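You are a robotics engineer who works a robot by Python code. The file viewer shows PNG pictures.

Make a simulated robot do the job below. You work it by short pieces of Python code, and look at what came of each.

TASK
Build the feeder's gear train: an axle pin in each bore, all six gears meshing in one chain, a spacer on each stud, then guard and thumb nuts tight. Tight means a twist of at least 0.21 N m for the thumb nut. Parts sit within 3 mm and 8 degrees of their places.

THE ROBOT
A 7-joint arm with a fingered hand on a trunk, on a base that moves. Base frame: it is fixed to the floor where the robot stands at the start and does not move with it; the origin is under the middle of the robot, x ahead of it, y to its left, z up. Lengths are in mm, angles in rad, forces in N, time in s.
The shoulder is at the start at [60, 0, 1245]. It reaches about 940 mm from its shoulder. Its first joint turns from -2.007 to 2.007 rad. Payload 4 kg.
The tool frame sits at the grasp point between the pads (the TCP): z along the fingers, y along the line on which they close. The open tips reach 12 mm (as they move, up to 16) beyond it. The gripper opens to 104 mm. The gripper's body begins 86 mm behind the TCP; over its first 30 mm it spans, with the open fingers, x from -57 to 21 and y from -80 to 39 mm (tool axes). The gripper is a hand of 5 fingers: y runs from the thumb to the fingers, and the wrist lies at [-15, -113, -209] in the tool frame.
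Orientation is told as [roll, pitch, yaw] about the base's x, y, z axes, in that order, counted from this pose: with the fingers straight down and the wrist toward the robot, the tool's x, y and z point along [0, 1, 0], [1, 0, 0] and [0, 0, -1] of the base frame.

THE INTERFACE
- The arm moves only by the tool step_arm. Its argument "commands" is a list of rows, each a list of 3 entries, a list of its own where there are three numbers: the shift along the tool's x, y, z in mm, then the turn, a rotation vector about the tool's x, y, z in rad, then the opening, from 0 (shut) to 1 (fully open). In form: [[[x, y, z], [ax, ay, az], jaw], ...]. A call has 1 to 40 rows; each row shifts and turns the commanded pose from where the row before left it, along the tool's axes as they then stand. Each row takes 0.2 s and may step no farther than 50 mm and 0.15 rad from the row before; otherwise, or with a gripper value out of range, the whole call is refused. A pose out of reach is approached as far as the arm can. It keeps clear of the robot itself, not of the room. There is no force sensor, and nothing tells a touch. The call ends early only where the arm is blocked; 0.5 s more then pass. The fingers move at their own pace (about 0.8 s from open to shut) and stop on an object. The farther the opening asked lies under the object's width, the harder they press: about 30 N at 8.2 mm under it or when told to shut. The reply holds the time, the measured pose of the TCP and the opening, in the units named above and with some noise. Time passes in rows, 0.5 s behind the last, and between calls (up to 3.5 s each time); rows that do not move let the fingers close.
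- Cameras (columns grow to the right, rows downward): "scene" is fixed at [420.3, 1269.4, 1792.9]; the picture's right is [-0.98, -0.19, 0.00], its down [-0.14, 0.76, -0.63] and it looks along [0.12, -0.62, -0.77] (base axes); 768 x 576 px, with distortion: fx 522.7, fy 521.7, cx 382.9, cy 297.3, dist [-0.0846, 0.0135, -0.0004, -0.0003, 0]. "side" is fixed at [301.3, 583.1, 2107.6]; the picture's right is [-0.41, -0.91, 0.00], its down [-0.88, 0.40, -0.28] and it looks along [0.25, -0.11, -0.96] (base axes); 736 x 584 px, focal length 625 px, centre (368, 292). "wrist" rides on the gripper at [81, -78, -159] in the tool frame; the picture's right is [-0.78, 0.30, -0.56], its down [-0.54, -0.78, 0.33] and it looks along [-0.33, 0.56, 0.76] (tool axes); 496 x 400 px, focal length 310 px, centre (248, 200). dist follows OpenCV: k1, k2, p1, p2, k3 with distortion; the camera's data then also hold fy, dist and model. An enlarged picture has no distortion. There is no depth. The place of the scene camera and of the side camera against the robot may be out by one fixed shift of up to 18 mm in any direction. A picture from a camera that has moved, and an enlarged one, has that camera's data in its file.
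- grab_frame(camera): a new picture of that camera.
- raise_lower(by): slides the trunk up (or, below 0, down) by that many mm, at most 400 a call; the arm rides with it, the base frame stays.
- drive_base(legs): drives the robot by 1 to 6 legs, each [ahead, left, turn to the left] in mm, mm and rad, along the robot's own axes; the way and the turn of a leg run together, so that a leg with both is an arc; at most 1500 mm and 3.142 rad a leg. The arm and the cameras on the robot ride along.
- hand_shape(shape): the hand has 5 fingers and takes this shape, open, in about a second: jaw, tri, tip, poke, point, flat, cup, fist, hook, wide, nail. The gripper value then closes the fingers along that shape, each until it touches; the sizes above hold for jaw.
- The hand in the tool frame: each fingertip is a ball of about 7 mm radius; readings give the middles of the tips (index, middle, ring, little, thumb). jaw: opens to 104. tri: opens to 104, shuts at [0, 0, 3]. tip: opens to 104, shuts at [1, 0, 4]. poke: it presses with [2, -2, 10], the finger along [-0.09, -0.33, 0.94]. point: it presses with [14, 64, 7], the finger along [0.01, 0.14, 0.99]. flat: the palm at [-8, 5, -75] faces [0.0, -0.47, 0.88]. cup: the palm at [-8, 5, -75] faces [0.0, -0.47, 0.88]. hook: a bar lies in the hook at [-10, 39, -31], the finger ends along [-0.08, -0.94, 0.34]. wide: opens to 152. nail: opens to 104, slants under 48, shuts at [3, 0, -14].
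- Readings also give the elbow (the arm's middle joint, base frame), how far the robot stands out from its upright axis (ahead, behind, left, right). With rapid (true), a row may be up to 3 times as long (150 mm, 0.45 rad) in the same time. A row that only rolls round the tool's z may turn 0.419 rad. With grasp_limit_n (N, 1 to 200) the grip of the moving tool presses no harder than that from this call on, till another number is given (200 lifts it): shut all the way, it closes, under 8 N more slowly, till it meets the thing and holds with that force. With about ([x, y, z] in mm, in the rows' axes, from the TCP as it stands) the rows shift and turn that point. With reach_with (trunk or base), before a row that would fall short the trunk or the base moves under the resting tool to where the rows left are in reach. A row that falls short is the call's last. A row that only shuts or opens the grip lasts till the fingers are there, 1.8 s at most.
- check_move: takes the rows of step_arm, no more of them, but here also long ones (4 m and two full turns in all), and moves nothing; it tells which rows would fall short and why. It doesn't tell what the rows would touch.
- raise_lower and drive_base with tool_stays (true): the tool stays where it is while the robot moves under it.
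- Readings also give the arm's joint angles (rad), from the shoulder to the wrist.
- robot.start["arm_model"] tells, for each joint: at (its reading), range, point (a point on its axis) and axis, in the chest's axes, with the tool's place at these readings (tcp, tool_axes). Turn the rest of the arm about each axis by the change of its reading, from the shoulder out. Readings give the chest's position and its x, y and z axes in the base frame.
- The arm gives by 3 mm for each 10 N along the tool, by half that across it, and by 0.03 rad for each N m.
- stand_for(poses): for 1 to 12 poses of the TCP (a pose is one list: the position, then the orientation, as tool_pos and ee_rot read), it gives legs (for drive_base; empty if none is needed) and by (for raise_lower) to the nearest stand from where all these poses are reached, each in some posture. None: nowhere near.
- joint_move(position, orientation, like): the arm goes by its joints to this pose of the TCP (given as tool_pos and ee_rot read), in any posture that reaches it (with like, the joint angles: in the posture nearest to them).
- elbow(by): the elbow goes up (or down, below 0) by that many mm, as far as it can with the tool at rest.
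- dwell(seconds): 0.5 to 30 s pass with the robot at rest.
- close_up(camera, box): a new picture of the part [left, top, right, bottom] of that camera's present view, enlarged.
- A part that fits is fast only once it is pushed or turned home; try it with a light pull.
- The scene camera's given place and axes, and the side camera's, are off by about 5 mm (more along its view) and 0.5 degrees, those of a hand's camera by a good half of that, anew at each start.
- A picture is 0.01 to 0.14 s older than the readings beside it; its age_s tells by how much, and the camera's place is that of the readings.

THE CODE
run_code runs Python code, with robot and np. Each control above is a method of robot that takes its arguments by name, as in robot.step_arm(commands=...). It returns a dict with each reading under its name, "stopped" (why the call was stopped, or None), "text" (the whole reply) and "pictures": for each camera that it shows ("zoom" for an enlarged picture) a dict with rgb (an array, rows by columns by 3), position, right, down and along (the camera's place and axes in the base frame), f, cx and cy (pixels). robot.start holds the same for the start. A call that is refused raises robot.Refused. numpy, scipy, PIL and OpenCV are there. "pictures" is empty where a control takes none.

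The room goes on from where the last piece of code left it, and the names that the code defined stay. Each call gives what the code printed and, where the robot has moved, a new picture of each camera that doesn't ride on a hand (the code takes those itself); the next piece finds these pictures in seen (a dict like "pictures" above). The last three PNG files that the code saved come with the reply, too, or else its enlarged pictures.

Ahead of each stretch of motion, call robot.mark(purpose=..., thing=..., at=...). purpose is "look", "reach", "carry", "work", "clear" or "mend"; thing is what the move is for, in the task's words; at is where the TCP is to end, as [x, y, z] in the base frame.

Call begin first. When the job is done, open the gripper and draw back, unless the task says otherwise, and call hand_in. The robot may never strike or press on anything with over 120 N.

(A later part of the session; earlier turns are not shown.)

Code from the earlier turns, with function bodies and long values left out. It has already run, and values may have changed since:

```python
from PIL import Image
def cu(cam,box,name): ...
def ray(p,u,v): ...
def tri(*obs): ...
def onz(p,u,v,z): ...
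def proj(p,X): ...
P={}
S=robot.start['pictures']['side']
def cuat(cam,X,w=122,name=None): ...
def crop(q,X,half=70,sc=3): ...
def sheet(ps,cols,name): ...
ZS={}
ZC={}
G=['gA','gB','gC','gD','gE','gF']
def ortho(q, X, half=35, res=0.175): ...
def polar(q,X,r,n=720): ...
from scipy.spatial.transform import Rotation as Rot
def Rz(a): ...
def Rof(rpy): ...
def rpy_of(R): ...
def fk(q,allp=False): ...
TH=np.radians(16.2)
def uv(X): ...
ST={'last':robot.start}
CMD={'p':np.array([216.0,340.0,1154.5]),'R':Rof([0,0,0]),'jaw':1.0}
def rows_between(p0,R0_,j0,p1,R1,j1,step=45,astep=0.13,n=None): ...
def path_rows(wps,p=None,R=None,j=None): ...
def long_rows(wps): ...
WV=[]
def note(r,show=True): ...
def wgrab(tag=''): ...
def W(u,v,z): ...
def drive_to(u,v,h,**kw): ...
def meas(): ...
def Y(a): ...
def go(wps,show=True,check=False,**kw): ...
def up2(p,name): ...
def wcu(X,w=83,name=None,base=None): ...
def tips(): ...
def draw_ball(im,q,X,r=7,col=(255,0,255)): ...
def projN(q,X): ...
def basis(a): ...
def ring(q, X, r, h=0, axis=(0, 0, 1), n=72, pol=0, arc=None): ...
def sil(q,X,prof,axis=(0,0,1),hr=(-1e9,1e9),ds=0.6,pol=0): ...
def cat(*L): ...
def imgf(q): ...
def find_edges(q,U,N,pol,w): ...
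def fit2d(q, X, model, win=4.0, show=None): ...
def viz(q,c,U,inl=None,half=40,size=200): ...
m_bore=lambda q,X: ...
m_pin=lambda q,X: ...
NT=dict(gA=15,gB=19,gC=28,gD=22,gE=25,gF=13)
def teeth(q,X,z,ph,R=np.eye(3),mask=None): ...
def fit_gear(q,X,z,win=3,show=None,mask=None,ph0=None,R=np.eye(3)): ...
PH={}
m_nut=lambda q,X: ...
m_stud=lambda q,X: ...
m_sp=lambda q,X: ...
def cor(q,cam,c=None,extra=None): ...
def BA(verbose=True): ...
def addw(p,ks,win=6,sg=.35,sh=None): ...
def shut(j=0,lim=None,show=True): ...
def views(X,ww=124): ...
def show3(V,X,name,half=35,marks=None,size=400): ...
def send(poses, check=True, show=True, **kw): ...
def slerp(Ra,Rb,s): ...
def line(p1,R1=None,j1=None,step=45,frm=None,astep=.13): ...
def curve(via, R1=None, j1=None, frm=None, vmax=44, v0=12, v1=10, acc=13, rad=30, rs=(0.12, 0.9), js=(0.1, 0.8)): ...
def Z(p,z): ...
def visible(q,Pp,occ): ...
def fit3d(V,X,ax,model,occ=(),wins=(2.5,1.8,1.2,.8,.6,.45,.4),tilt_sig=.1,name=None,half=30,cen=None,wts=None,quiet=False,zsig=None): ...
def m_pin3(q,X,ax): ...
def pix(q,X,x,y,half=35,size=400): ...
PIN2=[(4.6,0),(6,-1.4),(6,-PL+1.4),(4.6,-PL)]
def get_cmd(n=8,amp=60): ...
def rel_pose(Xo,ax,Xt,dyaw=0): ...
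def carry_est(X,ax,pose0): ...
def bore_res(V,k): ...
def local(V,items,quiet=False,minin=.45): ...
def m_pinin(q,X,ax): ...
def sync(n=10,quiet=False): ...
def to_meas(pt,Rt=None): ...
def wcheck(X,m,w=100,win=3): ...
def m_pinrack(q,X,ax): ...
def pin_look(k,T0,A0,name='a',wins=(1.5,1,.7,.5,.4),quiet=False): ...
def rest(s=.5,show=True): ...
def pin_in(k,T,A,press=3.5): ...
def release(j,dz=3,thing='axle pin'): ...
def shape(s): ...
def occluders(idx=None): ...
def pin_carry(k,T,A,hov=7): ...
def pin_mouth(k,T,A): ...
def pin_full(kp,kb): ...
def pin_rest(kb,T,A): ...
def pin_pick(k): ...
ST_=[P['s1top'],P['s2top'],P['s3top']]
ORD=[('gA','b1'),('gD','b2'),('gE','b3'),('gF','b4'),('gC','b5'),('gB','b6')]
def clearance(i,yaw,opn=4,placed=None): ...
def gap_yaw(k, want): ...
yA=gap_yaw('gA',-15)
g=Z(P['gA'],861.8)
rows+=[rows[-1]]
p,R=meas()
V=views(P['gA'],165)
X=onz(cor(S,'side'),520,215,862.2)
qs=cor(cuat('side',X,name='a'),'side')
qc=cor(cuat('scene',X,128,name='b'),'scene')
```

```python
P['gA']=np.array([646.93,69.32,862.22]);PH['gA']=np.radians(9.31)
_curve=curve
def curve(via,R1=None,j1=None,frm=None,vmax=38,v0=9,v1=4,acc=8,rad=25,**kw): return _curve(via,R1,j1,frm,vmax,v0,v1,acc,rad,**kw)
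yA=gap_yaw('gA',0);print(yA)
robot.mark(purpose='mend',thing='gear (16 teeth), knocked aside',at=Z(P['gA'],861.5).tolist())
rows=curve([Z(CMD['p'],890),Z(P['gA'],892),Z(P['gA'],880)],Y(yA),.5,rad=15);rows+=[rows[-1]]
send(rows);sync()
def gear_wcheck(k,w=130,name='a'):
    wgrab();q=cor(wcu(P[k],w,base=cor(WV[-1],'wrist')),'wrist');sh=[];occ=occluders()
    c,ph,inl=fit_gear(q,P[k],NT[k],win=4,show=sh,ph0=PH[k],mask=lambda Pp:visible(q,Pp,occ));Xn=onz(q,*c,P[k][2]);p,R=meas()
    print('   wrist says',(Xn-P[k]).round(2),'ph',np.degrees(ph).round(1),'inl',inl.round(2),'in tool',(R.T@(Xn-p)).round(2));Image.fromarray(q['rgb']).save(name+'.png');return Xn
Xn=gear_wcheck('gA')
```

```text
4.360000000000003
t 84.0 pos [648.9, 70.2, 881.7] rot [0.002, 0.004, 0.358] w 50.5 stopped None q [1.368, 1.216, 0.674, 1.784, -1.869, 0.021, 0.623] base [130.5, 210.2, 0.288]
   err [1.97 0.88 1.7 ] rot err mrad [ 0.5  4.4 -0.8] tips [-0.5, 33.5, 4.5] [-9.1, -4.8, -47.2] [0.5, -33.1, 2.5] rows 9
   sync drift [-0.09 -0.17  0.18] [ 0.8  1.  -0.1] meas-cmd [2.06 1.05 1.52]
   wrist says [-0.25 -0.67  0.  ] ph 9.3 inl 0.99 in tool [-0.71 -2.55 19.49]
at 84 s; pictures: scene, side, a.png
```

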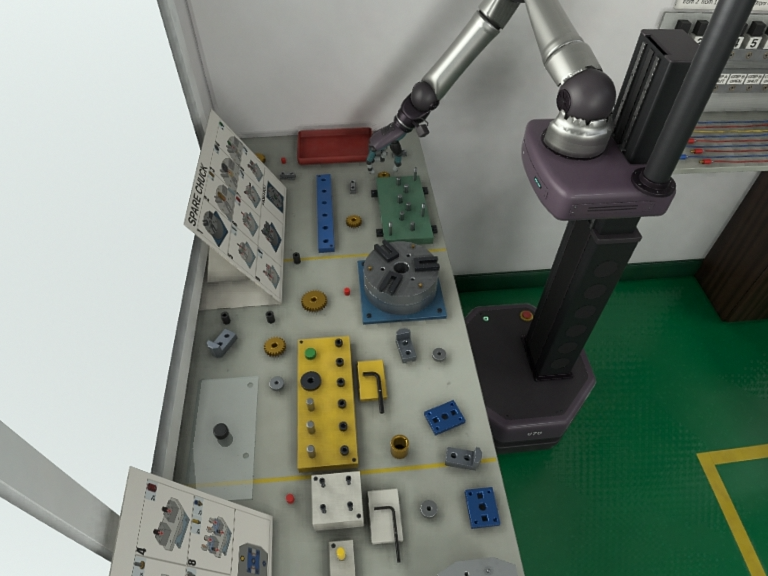

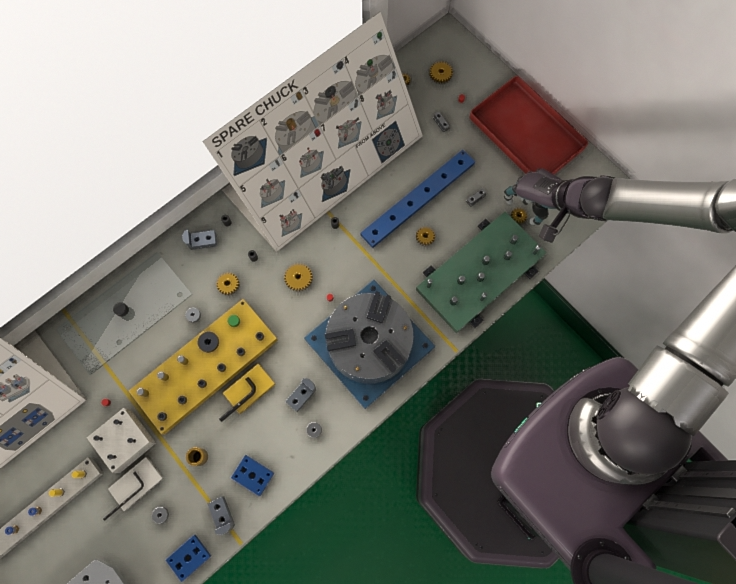

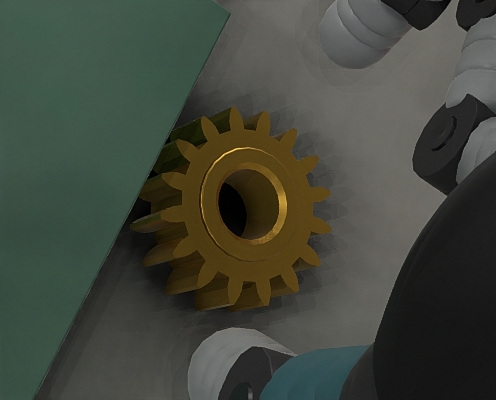

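```python
def gear_grab(k,Xn,zt=861.3,lim=18,clear=9,name='a'):
    p,R=meas();e=p-CMD['p'];g=Z(Xn,zt)-.5*e*[1,1,.6];R1=CMD['R'];j=(2*NT[k]+3.6+clear)/104;z0=CMD['p'][2]
    rows=[(Z(g,z0+(g[2]-z0)*f),R1,CMD['jaw'] if f<.6 else j) for f in (.25,.55,.82,1,1)]
    send(rows);p,R=meas();e=R.T@(Xn-p);print('   gear in tool',e.round(2))
    if abs(e[0])>2.2 or abs(e[1])>3 or p[2]>zt+1.6:
        send([(CMD['p']+.65*(Z(Xn,min(zt,p[2]))-p),R1,j-.035)],check=False);p,R=meas();print('   gear in tool',(R.T@(Xn-p)).round(2))
    shut(0,lim)
    V=views(Xn,165);return V
def fit_gear3(V,X,z,ph,ax=(0,0,1),occ=None,name='a',wins=(2,1.5,1,.7,.5,.4,.35),tilt_sig=.06,search=True,wts=None,extra=None,quiet=False):
    occ=occluders() if occ is None else occ;X=np.array(X,float);ax=np.array(ax,float)
    def Rax(ax):
        k=np.cross([0,0,1],ax);n=np.linalg.norm(k);return Rot.from_rotvec(k/max(n,1e-9)*np.arcsin(n)).as_matrix()
    if search:
        q=V[-1];c,ph,inl=fit_gear(q,X,z,win=4,mask=lambda Pp:visible(q,Pp,occ),R=Rax(ax));X=onz(q,*c,X[2])
    X0=X.copy();ax0=ax.copy()
    for w in wins:
        Js=[];ds=[];ws=[];keep=[]
        for iq,q in enumerate(V):
            Pp,N,pol=teeth(q,X,z,ph,Rax(ax),mask=lambda Pp:visible(q,Pp,occ)&(True if extra is None else extra(q,Pp)))
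            if len(Pp)<5: keep.append((np.zeros((0,2)),0));continue
            U=projN(q,Pp);sc=q['f']/((X-q['position'])@q['along']);d,wt=find_edges(q,U,N,pol,max(1.3,min(w,1.2)*sc))
            mv=[np.tile(e,(len(Pp),1)) for e in np.eye(3)]+[np.cross(e,Pp-X) for e in np.eye(3)]
            Js.append(np.stack([((projN(q,Pp+1e-3*m_)-U)*N).sum(1)/1e-3/sc for m_ in mv],1));ds.append(d/sc);ws.append(wt*(1 if wts is None else wts[iq]));keep.append((U,len(U)))
        J=np.vstack(Js);d=np.concatenate(ds);wt=np.concatenate(ws);x=np.zeros(6)
        Pr=np.diag([1/9,1/9,1/9,1/tilt_sig**2,1/tilt_sig**2,1])*.3**2;x0=np.r_[X0-X,np.cross(ax,ax0)[:2],0]
        for it in range(8):
            e=d-J@x;w2=wt/(1+(e/max(.15,w*.3))**2);H=(J*w2[:,None]).T@J+Pr;x=np.linalg.solve(H,(J*w2[:,None]).T@d+Pr@x0)
        X=X+x[:3];ax=Rot.from_rotvec([x[3],x[4],0]).apply(ax);ph+=x[5]
    inl=(np.abs(d-J@x)<.25)&(wt>.2);o=0;ims=[];fr=[]
    for q,(U,n) in zip(V,keep):
        c=X-[0,0,6];sc=q['f']/((c-q['position'])@q['along']);ims.append(viz(q,projN(q,c),U,inl[o:o+n],half=(z+17)*sc,size=400));fr.append((int(inl[o:o+n].sum()),n));o+=n
    if name: sheet(ims,len(ims),name)
    ph%=2*np.pi/z;ST['ims']=ims
    if not quiet:print('gear fit',X.round(2),'tilt',np.degrees(ax[:2]).round(2),'ph',np.degrees(ph).round(2),'inl',fr)
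    return X,ax,ph
V=gear_grab('gA',Xn)
GX,GA,GP=fit_gear3(V,P['gA'],16,PH['gA']);p,R=meas();print('in tool',R.T@(GX-p))
```

```text
t 85.2 pos [645.7, 67.5, 862.3] rot [0.002, 0.004, 0.358] w 43.6 stopped None q [1.419, 1.309, 0.73, 1.761, -1.929, 0.082, 0.593] base [130.5, 210.3, 0.288]
   err [ 0.051 -0.629  1.455] rot err mrad [ 0.1  4.  -0.8] tips [0.0, 29.0, 3.7] [-9.1, -4.8, -47.2] [-0.2, -30.4, 2.8] rows 5
   gear in tool [0.74 1.32 0.08]
t 86.8 pos [645.6, 67.7, 861.9] rot [0.002, 0.004, 0.358] w 30.0 stopped None q [1.419, 1.311, 0.73, 1.761, -1.929, 0.084, 0.593] base [130.5, 210.3, 0.288]
   tips [-0.2, 19.9, 3.7] [-7.8, -3.8, -53.4] [-0.2, -22.9, 2.1]
gear fit [646.25  66.75 861.6 ] tilt [2.11 1.97] ph 8.02 inl [(118, 161), (79, 164), (92, 138)]
in tool [-1.12   0.273  0.296]
at 87 s; pictures: scene, side, a.png
```

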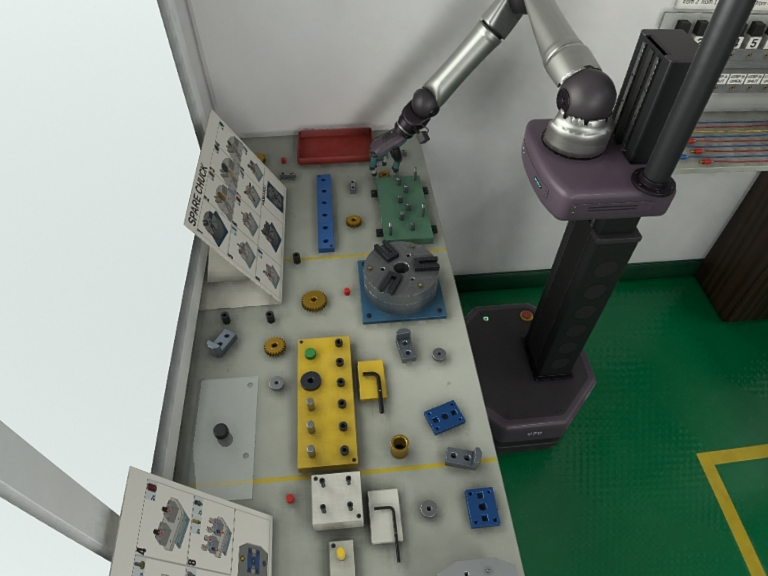

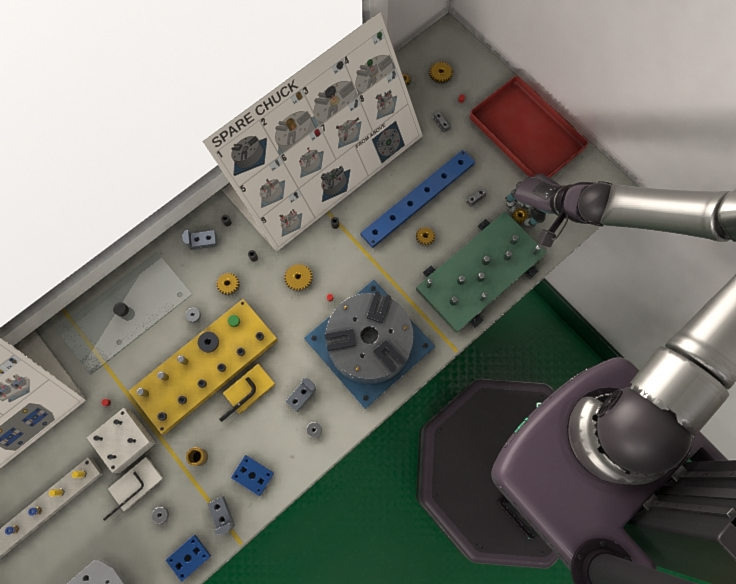

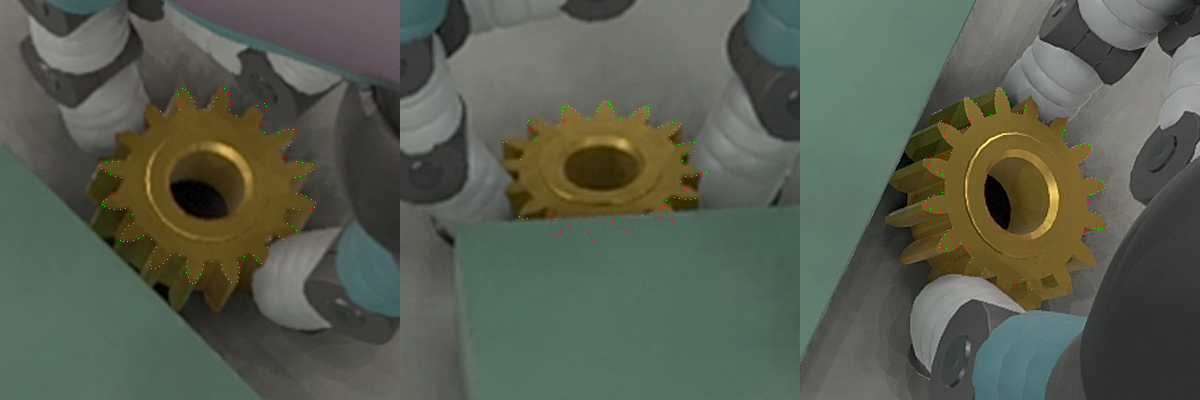

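```python
for i in range(1,7):
    b=P['b%d'%i];qs=cor(cuat('side',b),'side');qc=cor(cuat('scene',b,128),'scene')
    T,A=fit3d([qs,qc],b+[0,0,22.5],[0,0,1],m_pinin,wins=(1,.7,.5,.4),tilt_sig=.01,quiet=True,zsig=.5);P['t%d'%i]=T;print(i,(T-b).round(2),np.degrees(A[:2]).round(1))
m_top=lambda q,X:cat(sil(q,X,PIN2,hr=(-8,0)),ring(q,X,4.6,0,n=36))
def gear_look(k,X,A,ph,refs,search=False,name='a',**kw):
    V=views(X-[0,0,8],200);V=local(V,[(P[t],m_top) for t in refs],minin=.6)
    X,A,ph=fit_gear3(V,X,NT[k],ph,A,search=search,name=name,**kw);ST['V']=V;return X,A,ph
def gear_est(X,A,ph,pose0):
    X2,A2=carry_est(X,A,pose0);d=Rot.from_matrix(meas()[1]@pose0[1].T).as_rotvec();return X2,A2,ph+d[2]
robot.mark(purpose='carry',thing='gear (16 teeth)',at=Z(P['b1'],884).tolist())
pose0=meas();tt=pose0[1].T@(GX-pose0[0]);tgt=Z(P['t1'],913)-Y(-15)@tt
rows=curve([Z(CMD['p'],924),Z(tgt,925),tgt],Y(-15),v0=6,rad=18,rs=(.3,.9));rows+=[rows[-1]]
send(rows);sync()
GX,GA,GP=gear_est(GX,np.array([0,0,1.]),GP,pose0)
GX,GA,GP=gear_look('gA',GX,GA,GP,['t1','t2','t3'],search=True);print('bottom - pin top',GX-13.2*GA-P['t1'])
```

```text
1 [-0.29  0.09 22.35] [-0.7  0.2]
2 [-0.33 -0.2  22.71] [-0.4 -0. ]
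3 [ 0.1  -0.1  22.54] [-0.2 -0.1]
4 [ 0.1   0.19 22.8 ] [-0.1 -0.1]
5 [-0.35 -0.22 22.76] [-0.6 -0.2]
6 [-0.3  -0.18 22.73] [-0.8 -0.1]
t 88.9 pos [596.2, 114.7, 913.8] rot [0.001, 0.003, 0.016] w 28.1 stopped None q [1.67, 1.464, 1.073, 2.129, -2.429, 0.71, 1.185] base [130.6, 210.3, 0.288]
   err [ 0.001 -0.433  0.504] rot err mrad [ 0.9  3.  -4.9] tips [1.7, 20.5, 3.6] [-7.8, -2.0, -58.9] [-0.7, -21.4, 2.1] rows 9
   sync drift [-0.03 -0.1   0.05] [-0.9  0.7 -1.6] meas-cmd [ 0.03 -0.33  0.45]
   local side [-0.06  0.33] [0.75 0.68]
   local scene [-0.23  0.64] [0.73 0.78]
   local wrist [-0.33  1.91] [0.82]
gear fit [596.25 115.44 913.74] tilt [ 1.08 -0.63] ph 13.95 inl [(102, 136), (136, 160), (132, 145)]
bottom - pin top [-0.495  1.568  7.212]
at 89 s; pictures: scene, side, a.png
```

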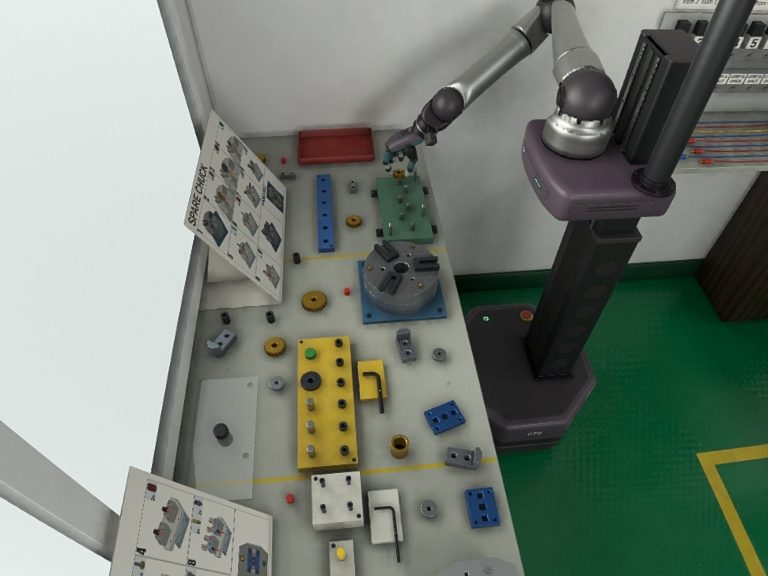

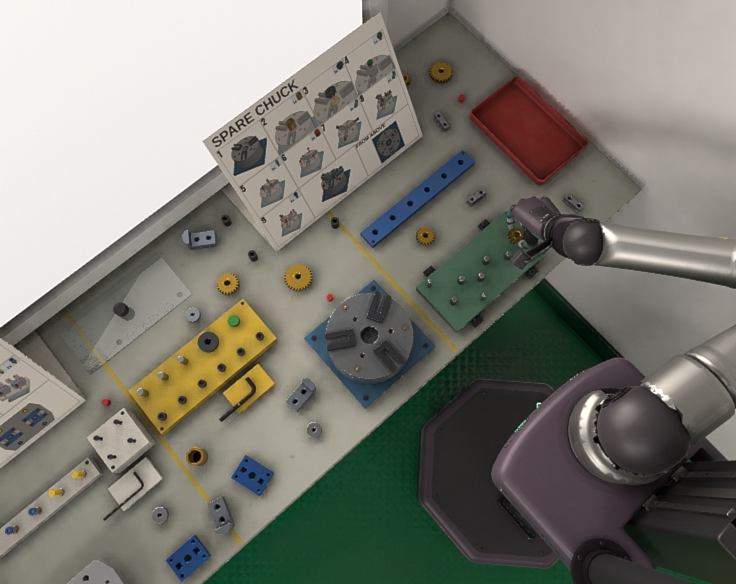

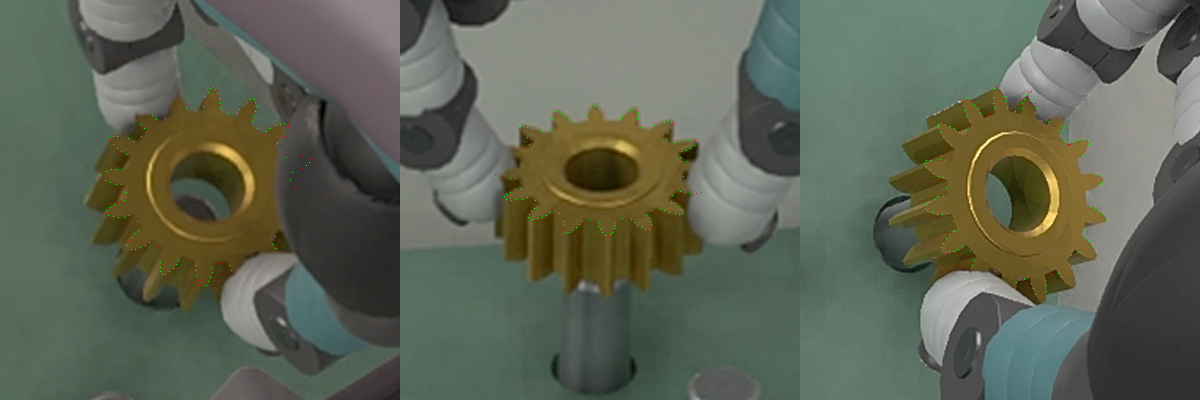

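```python
V=[cor(q,q['cam']) for q in ST['V']]
for sel in ([0,1],[1,2],[0,1,2]):
    X,A,ph=fit_gear3([V[i] for i in sel],GX,16,GP,GA,search=False,name=None);print(sel,'bottom - pin top',(X-13.2*A-P['t1']).round(2))
sh=[]
for t in ('t2','t3'):
    for q in V:
        c,*e=fit2d(q,P[t],lambda q,X:m_pinin(q,X,[0,0,1]),win=1.6,show=sh);print(t,q['cam'],((c-projN(q,P[t]))*((P[t]-q['position'])@q['along'])/q['f']).round(2),np.round(e,2))
sheet(sh,3,'a')
```

```text
gear fit [596.36 115.3  912.85] tilt [ 1.02 -0.51] ph 13.92 inl [(107, 133), (134, 155)]
[0, 1] bottom - pin top [-0.37  1.4   6.32]
gear fit [596.24 116.45 913.73] tilt [ 1.02 -0.48] ph 13.89 inl [(135, 168), (44, 150)]
[1, 2] bottom - pin top [-0.49  2.55  7.2 ]
gear fit [596.35 115.31 912.85] tilt [ 0.96 -0.52] ph 13.91 inl [(107, 134), (133, 155), (44, 137)]
[0, 1, 2] bottom - pin top [-0.37  1.41  6.33]
t2 side [-0.04  0.  ] [0.14 0.75 0.02]
t2 scene [-0.16  0.93] [0.15 0.68 0.02]
t2 wrist [-0.37  1.54] [0.14 0.81 0.  ]
t3 side [-0.3   0.44] [ 0.12  0.73 -0.  ]
t3 scene [-0.21  0.34] [0.15 0.77 0.02]
t3 wrist [-1.6  1.4] [ 9.    0.   -0.07]
at 89 s; pictures: a.png
```

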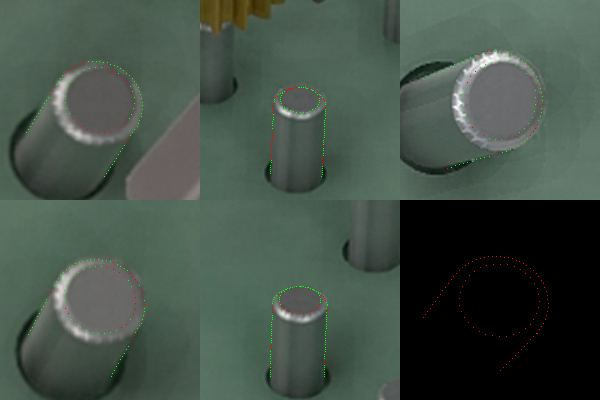

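```python
def gear_look(k,X,A,ph,ref=None,search=False,name='a',**kw):
    V=views(X-[0,0,8],200);z=NT[k];occ=occluders()
    if search:
        q=V[1];c,ph,inl=fit_gear(q,X,z,win=4,mask=lambda Pp:visible(q,Pp,occ));d=c-projN(q,X);sc=q['f']/((X-q['position'])@q['along'])
        X=X+(q['right']*d[0]+q['down']*d[1])/sc
        q=V[0];c,ph2,inl2=fit_gear(q,X,z,win=4,mask=lambda Pp:visible(q,Pp,occ),ph0=ph)
        if inl2>.45: X,_=tri((V[0],*c),(V[1],*projN(V[1],X)))
    X,A,ph=fit_gear3(V[:2],X,z,ph,A,search=False,name=None,quiet=True,**kw)
    q=dict(V[2]);c,ph2,inl=fit_gear(q,X,z,win=3,mask=lambda Pp:visible(q,Pp,occ),ph0=ph);d=c-projN(q,X)
    print('   wrist shift',(d*((X-q['position'])@q['along'])/q['f']).round(2),inl.round(2));q['cx']+=d[0];q['cy']+=d[1];V=[V[0],V[1],q];ST['V']=V
    return fit_gear3(V,X,z,ph,A,search=False,name=name,wins=(.7,.5,.4,.35),**kw)
GX,GA,GP=fit_gear3(V[:2],GX,16,GP,GA,search=False,name=None)
pose0=meas();p1,R1=rel_pose(GX-13.2*GA,GA,P['b1']+[0,0,25.5])
robot.mark(purpose='work',thing='gear (16 teeth)',at=(p1-[0,0,25.5]).tolist())
rows=line(p1,R1)+[(p1-[0,0,d],R1,0) for d in (2,4.5,8,14,20,24.5,26.5)]
send(rows)
GX,GA,GP=gear_look('gA',*gear_est(GX,GA,GP,pose0));print('top - bore',GX-P['b1'])
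```

```text
gear fit [596.36 115.3  912.85] tilt [ 1.02 -0.51] ph 13.92 inl [(107, 133), (134, 155)]
t 90.7 pos [596.7, 113.2, 884.4] rot [-0.006, -0.017, 0.018] w 28.3 stopped None q [1.677, 1.559, 1.03, 2.096, -2.553, 0.717, 1.201] base [130.5, 210.3, 0.288]
   err [ 0.121 -0.462  0.712] rot err mrad [ 3.6  0.3 -2.3] tips [1.7, 20.5, 3.6] [-7.8, -2.0, -58.9] [2.1, -22.2, 3.0] rows 8
   wrist shift [ 0.84 -0.31] 0.92
gear fit [597.09 114.6  884.53] tilt [-0.01  0.25] ph 11.61 inl [(114, 141), (126, 165), (128, 140)]
top - bore [ 0.298  0.669 13.543]
at 91 s; pictures: scene, side, a.png
```

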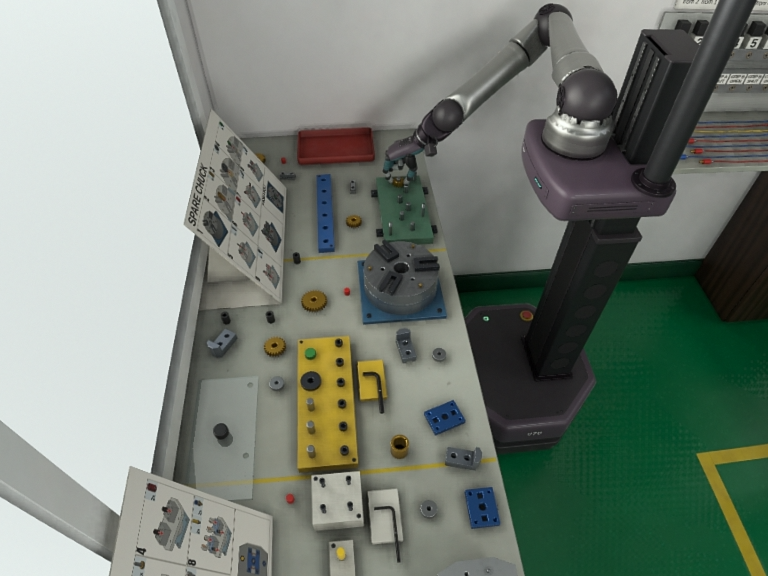

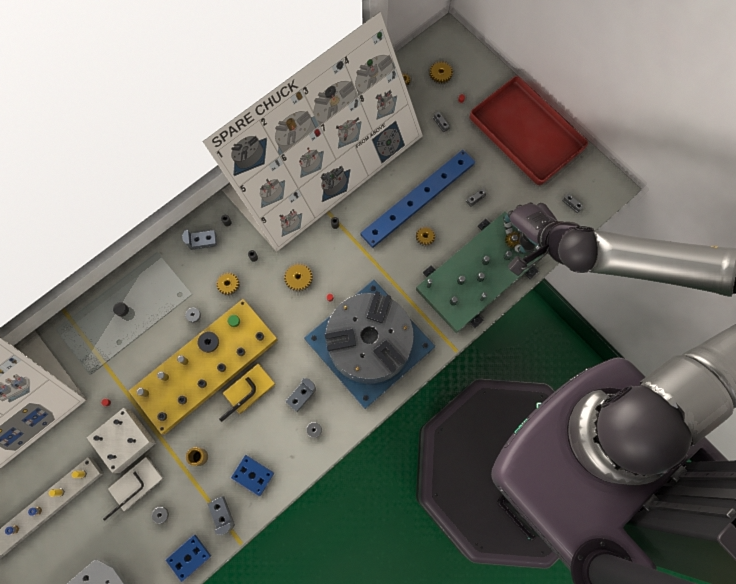

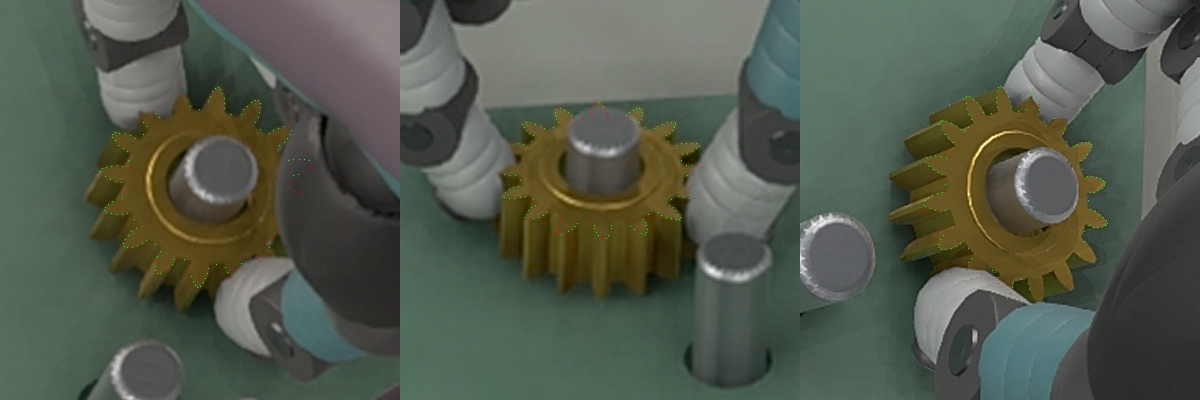

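```python
def jaw_for(k,c): return (2*NT[k]+3.6+c)/104
send(release(jaw_for('gA',10),1,'gear (16 teeth)'),check=False,show=False)
yD=gap_yaw('gD',32);print(yD)
robot.mark(purpose='reach',thing='gear (22 teeth)',at=Z(P['gD'],861.5).tolist())
rows=curve([Z(CMD['p'],945),Z(P['gD'],950),Z(P['gD'],882)],Y(yD),jaw_for('gD',14),v0=7,vmax=44,rad=28,rs=(.15,.85));rows+=[rows[-1]]
send(rows);sync()
Xn=gear_wcheck('gD',160)
PLACED={}
def placed_look(k,b,ph0=None,name='b'):
    X=P[b]+[0,0,13.2];V=[cor(cuat('side',X),'side'),cor(cuat('scene',X,128),'scene')]
    c,ph,inl=fit_gear(V[0],X,NT[k],win=1.2,ph0=ph0)
    X,A,ph=fit_gear3(V,X,NT[k],ph,occ=[],search=False,name=name,wins=(.7,.5,.4,.35));print('   on',b,(X-P[b]).round(2));PLACED[k]=(X,ph);return X,ph
placed_look('gA','b1');
```

```text
36.937640154072085
t 97.9 pos [762.8, 695.9, 880.6] rot [-0.004, 0.001, 0.928] w 63.1 stopped None q [0.049, 1.74, 1.351, 0.771, -1.63, 0.654, 0.15] base [130.5, 210.3, 0.288]
   err [ 0.595  0.891 -1.4  ] rot err mrad [-3.2 -2.6  0.6] tips [-0.4, 38.2, 3.9] [-7.9, -4.4, -48.5] [0.2, -38.3, 2.4] rows 23
   sync drift [ 0.04  0.13 -0.56] [-1.9  0.   1.3] meas-cmd [ 0.56  0.76 -0.84]
   wrist says [ 0.92 -1.28  0.  ] ph 12.3 inl 0.98 in tool [-1.49 -1.53 18.4 ]
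gear fit [597.27 114.37 884.41] tilt [-0.    0.18] ph 11.12 inl [(185, 192), (175, 192)]
   on b1 [ 0.48  0.44 13.42]
at 98 s; pictures: scene, side, a.png, b.png
```

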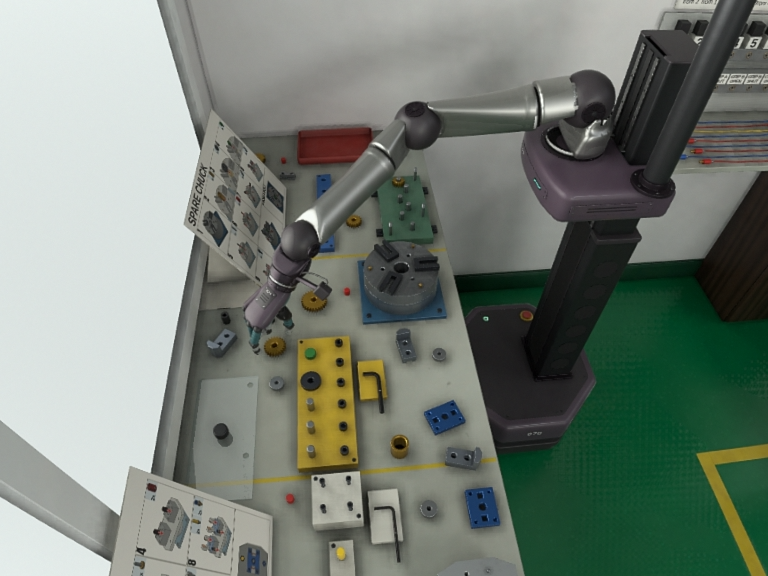

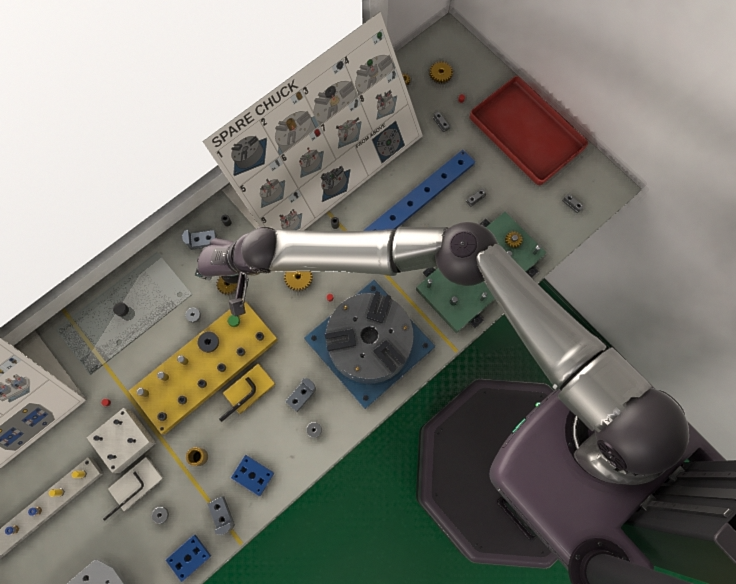

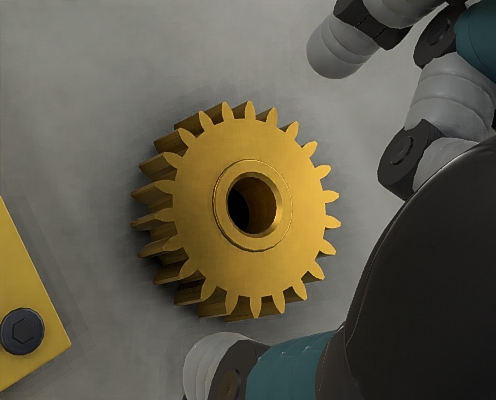

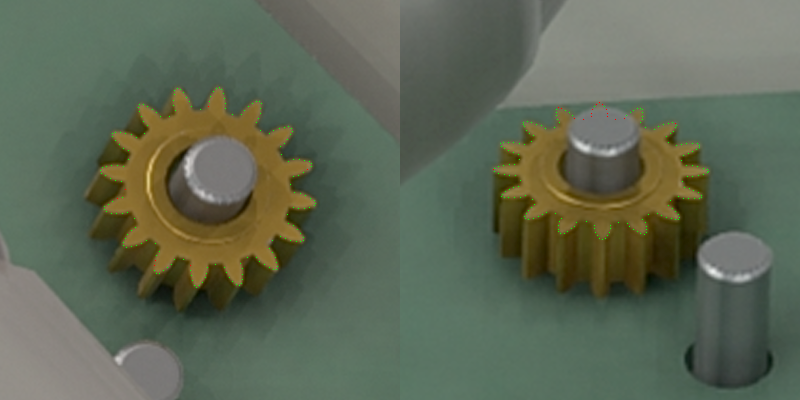

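```python
V=gear_grab('gD',Xn)
def held_wrist(k,V,X,ph,name='a'):
    q=V[2];occ=occluders();sh=[];c,ph,inl=fit_gear(q,X,NT[k],win=4,show=sh,mask=lambda Pp:visible(q,Pp,occ));Xn=onz(q,*c,X[2]);p,R=meas()
    print('   held: in tool',(R.T@(Xn-p)).round(2),'ph',np.degrees(ph).round(1),inl.round(2));show3(V,X-[0,0,5],name,half=NT[k]+20);return Xn,np.array([0,0,1.]),ph
GX,GA,GP=held_wrist('gD',V,Xn,PH['gD'])
def mesh_phase(kprev,bprev,k,b):
    Xp,php=PLACED[kprev];d=P[b]-P[bprev];al=np.arctan2(d[1],d[0]);a=((al-php)*NT[kprev]/2/np.pi)%1
    return (al+np.pi-(0.5-a)*2*np.pi/NT[k])%(2*np.pi/NT[k])
def yaw_now(): return np.degrees(rpy_of(meas()[1])[2]-TH)
def mesh_yaw(k,ph,pht,want):
    pt=360/NT[k];y=yaw_now()+np.degrees(pht-ph);return y+pt*np.round((want-y)/pt)
pht=mesh_phase('gA','b1','gD','b2');yp=mesh_yaw('gD',GP,pht,12);print(np.degrees(pht),yp,clearance(1,yp))
```

```text
t 99.2 pos [763.6, 691.8, 862.6] rot [-0.004, 0.003, 0.928] w 56.3 stopped None q [0.045, 1.775, 1.367, 0.747, -1.648, 0.641, 0.129] base [130.5, 210.3, 0.288]
   err [ 0.753 -1.546  1.047] rot err mrad [-4.  -1.4  0.1] tips [-0.3, 35.5, 3.9] [-8.5, -4.0, -46.6] [-0.1, -35.8, 3.0] rows 5
   gear in tool [1.53 1.26 0.38]
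t 100.8 pos [763.6, 691.8, 862.7] rot [-0.004, 0.001, 0.928] w 38.8 stopped None q [0.047, 1.775, 1.367, 0.747, -1.648, 0.639, 0.131] base [130.5, 210.3, 0.288]
   tips [-0.1, 26.8, 4.1] [-7.9, -3.7, -54.9] [-0.8, -27.4, 2.3]
   held: in tool [0.18 0.04 0.49] ph 7.7 0.88
0.39717898124837886 13.303302287723898 (np.float64(19.006492199551634), 'g1')
at 101 s; pictures: scene, side, a.png
```

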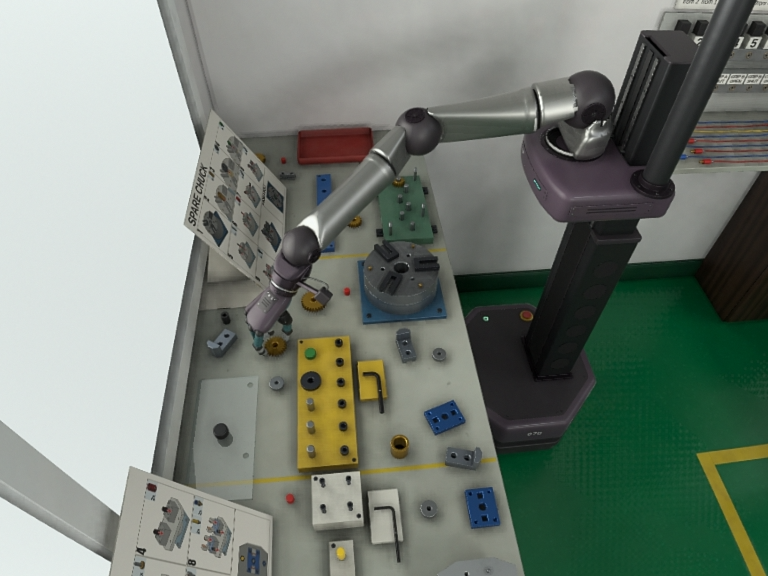

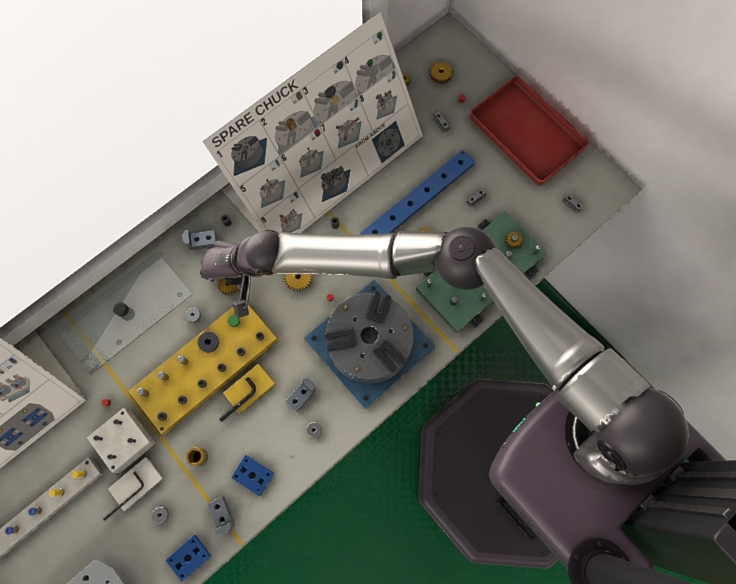

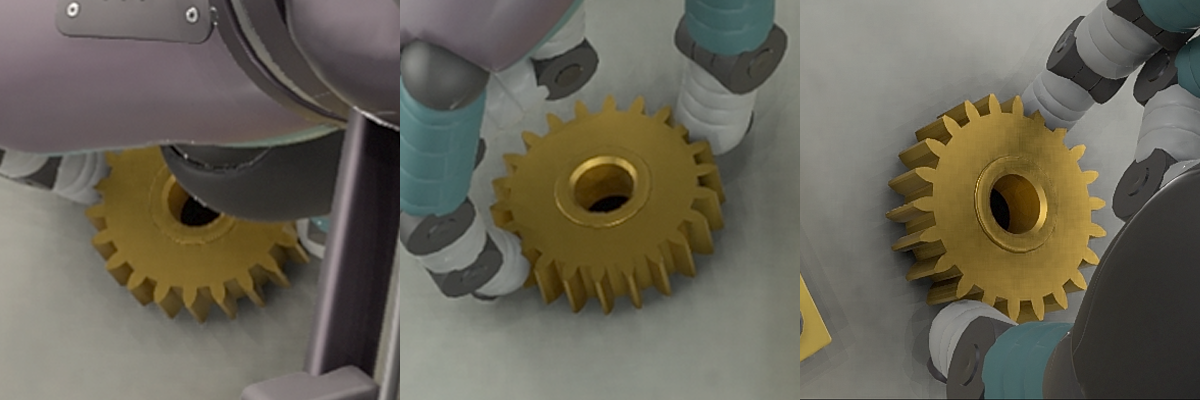

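```python
def gear_carry(k,b,X,A,ph,yp,zc=948,via=(),hov=6.5):
    robot.mark(purpose='carry',thing='gear (%d teeth)'%NT[k],at=Z(P[b],884).tolist())
    pose0=meas();tt=pose0[1].T@(X-pose0[0]);tgt=P[b]+[0,0,22.6+hov+13.2]-Y(yp)@tt
    rows=curve([Z(CMD['p'],zc)]+list(via)+[Z(tgt,min(zc,945)),tgt],Y(yp),v0=6,vmax=44,rad=28,rs=(.15,.85));rows+=[rows[-1]]
    send(rows);sync()
    X,A,ph=gear_look(k,*gear_est(X,A,ph,pose0),search=True);print('   bottom - pin top',(X-13.2*A-P[b]-[0,0,22.6]).round(2));return X,A,ph
def wrap(a,z): pt=2*np.pi/z;return (a+pt/2)%pt-pt/2
GX,GA,GP=gear_carry('gD','b2',GX,GA,GP,yp);print('phase error deg',np.degrees(wrap(GP-pht,22)))
```

```text
t 106.3 pos [571.0, 140.2, 913.7] rot [0.002, 0.0, 0.522] w 37.3 stopped None q [1.651, 1.314, 0.967, 2.103, -1.979, 0.3, 0.452] base [130.5, 210.3, 0.288]
   err [ 0.116 -1.574 -0.102] rot err mrad [1.7 1.  7.1] tips [-0.1, 26.8, 4.1] [-7.6, -2.1, -57.6] [-0.8, -27.4, 2.3] rows 22
   sync drift [-0.06  0.16  0.4 ] [ 0.9 -0.8 -0.8] meas-cmd [ 0.18 -1.73 -0.51]
   wrist shift [ 0.42 -0.9 ] 0.87
gear fit [570.69 141.7  911.44] tilt [-0.44  1.62] ph 0.66 inl [(172, 229), (208, 224), (188, 208)]
   bottom - pin top [-0.03 -0.62  4.64]
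phase error deg 0.26749197592301605
at 106 s; pictures: scene, side, a.png
```

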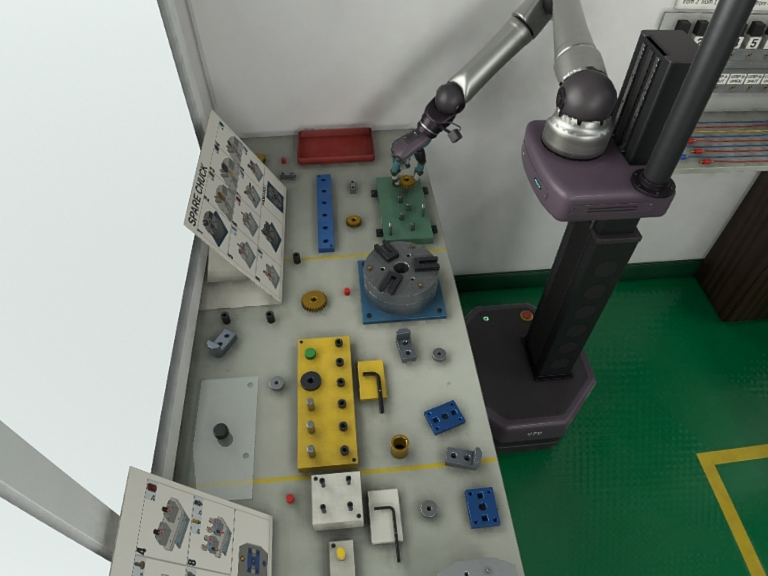

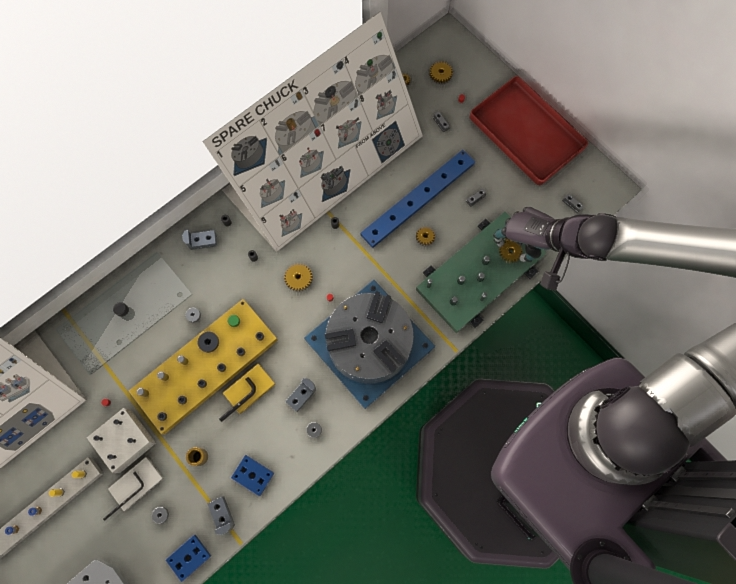

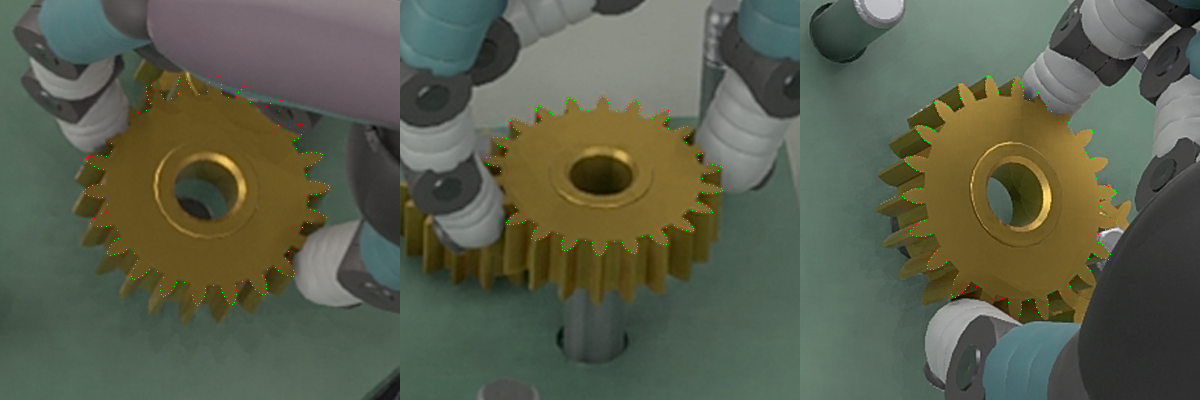

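```python
def gear_enter(k,b,X,A,ph,pht):
    pose0=meas();e=pose0[0]-CMD['p'];h0=(X-13.2*A-P[b])[2];h1=min(25.5,h0-1)
    p1,R1=rel_pose(X-13.2*A,A,P[b]+[0,0,h1],-wrap(ph-pht,NT[k]) if pht is not None else 0);p1=p1+.3*e*[1,1,0]
    robot.mark(purpose='work',thing='gear (%d teeth)'%NT[k],at=(p1-[0,0,h1]).tolist())
    rows=line(p1,R1,step=4,astep=.05)+[(p1-[0,0,h1-h],R1,0) for h in (23,20.5,17.5,15)]
    send(rows)
    X,A,ph=gear_look(k,*gear_est(X,A,ph,pose0),name='b');print('   bottom - bore',(X-13.2*A-P[b]).round(2),'phase err',np.degrees(wrap(ph-pht,NT[k])).round(2));return X,A,ph
def gear_seat(k,b,X,A,ph,pht):
    pose0=meas();h0=(X-13.2*A-P[b])[2];dy=-wrap(ph-pht,NT[k]);dy=dy if abs(dy)*NT[k]>.25 else 0
    p1,R1=rel_pose(X-13.2*A,np.array([0,0,1.]),Z(X-13.2*A,P[b][2]+h0),dy)
    rows=([(p1,R1,0)] if dy else [])+[(p1-[0,0,h0-h],R1,0) for h in (12.5,9.5,5,1,-1.2)]
    send(rows)
    X,A,ph=gear_look(k,*gear_est(X,A,ph,pose0),name='a');print('   top - bore',(X-P[b]).round(2),'phase err',np.degrees(wrap(ph-pht,NT[k])).round(2));return X,A,ph
GX,GA,GP=gear_enter('gD','b2',GX,GA,GP,pht)
if (GX-P['b2'])[2]<31 and np.linalg.norm((GX-P['b2'])[:2])<1.5: GX,GA,GP=gear_seat('gD','b2',GX,GA,GP,pht)
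```

```text
t 107.9 pos [570.6, 141.4, 901.7] rot [0.031, -0.007, 0.513] w 37.3 stopped None q [1.648, 1.346, 0.946, 2.08, -1.977, 0.281, 0.443] base [130.5, 210.3, 0.288]
   err [-0.422 -0.198 -0.229] rot err mrad [1.8 1.8 3.2] tips [-0.1, 26.8, 4.1] [-7.6, -2.1, -57.6] [-0.8, -27.4, 2.3] rows 5
   wrist shift [0.77 0.4 ] 0.94
gear fit [571.24 143.3  900.88] tilt [-0.38  0.36] ph 0.23 inl [(195, 234), (220, 229), (209, 222)]
   bottom - bore [ 0.5   1.27 16.67] phase err -0.17
t 109.2 pos [570.9, 140.1, 885.2] rot [0.031, -0.007, 0.513] w 37.7 stopped None q [1.651, 1.408, 0.935, 2.056, -2.037, 0.298, 0.452] base [130.5, 210.3, 0.288]
   err [-0.122 -1.498  1.137] rot err mrad [1.8 1.8 3.2] tips [-0.2, 25.4, 4.4] [-7.6, -2.1, -57.6] [-0.8, -27.4, 2.3] rows 5
   wrist shift [0.71 0.55] 0.96
gear fit [571.26 142.58 884.27] tilt [-0.01 -0.04] ph 16.05 inl [(190, 234), (216, 228), (209, 218)]
   top - bore [ 0.43  0.63 13.25] phase err -0.72
at 109 s; pictures: scene, side, b.png, a.png
```

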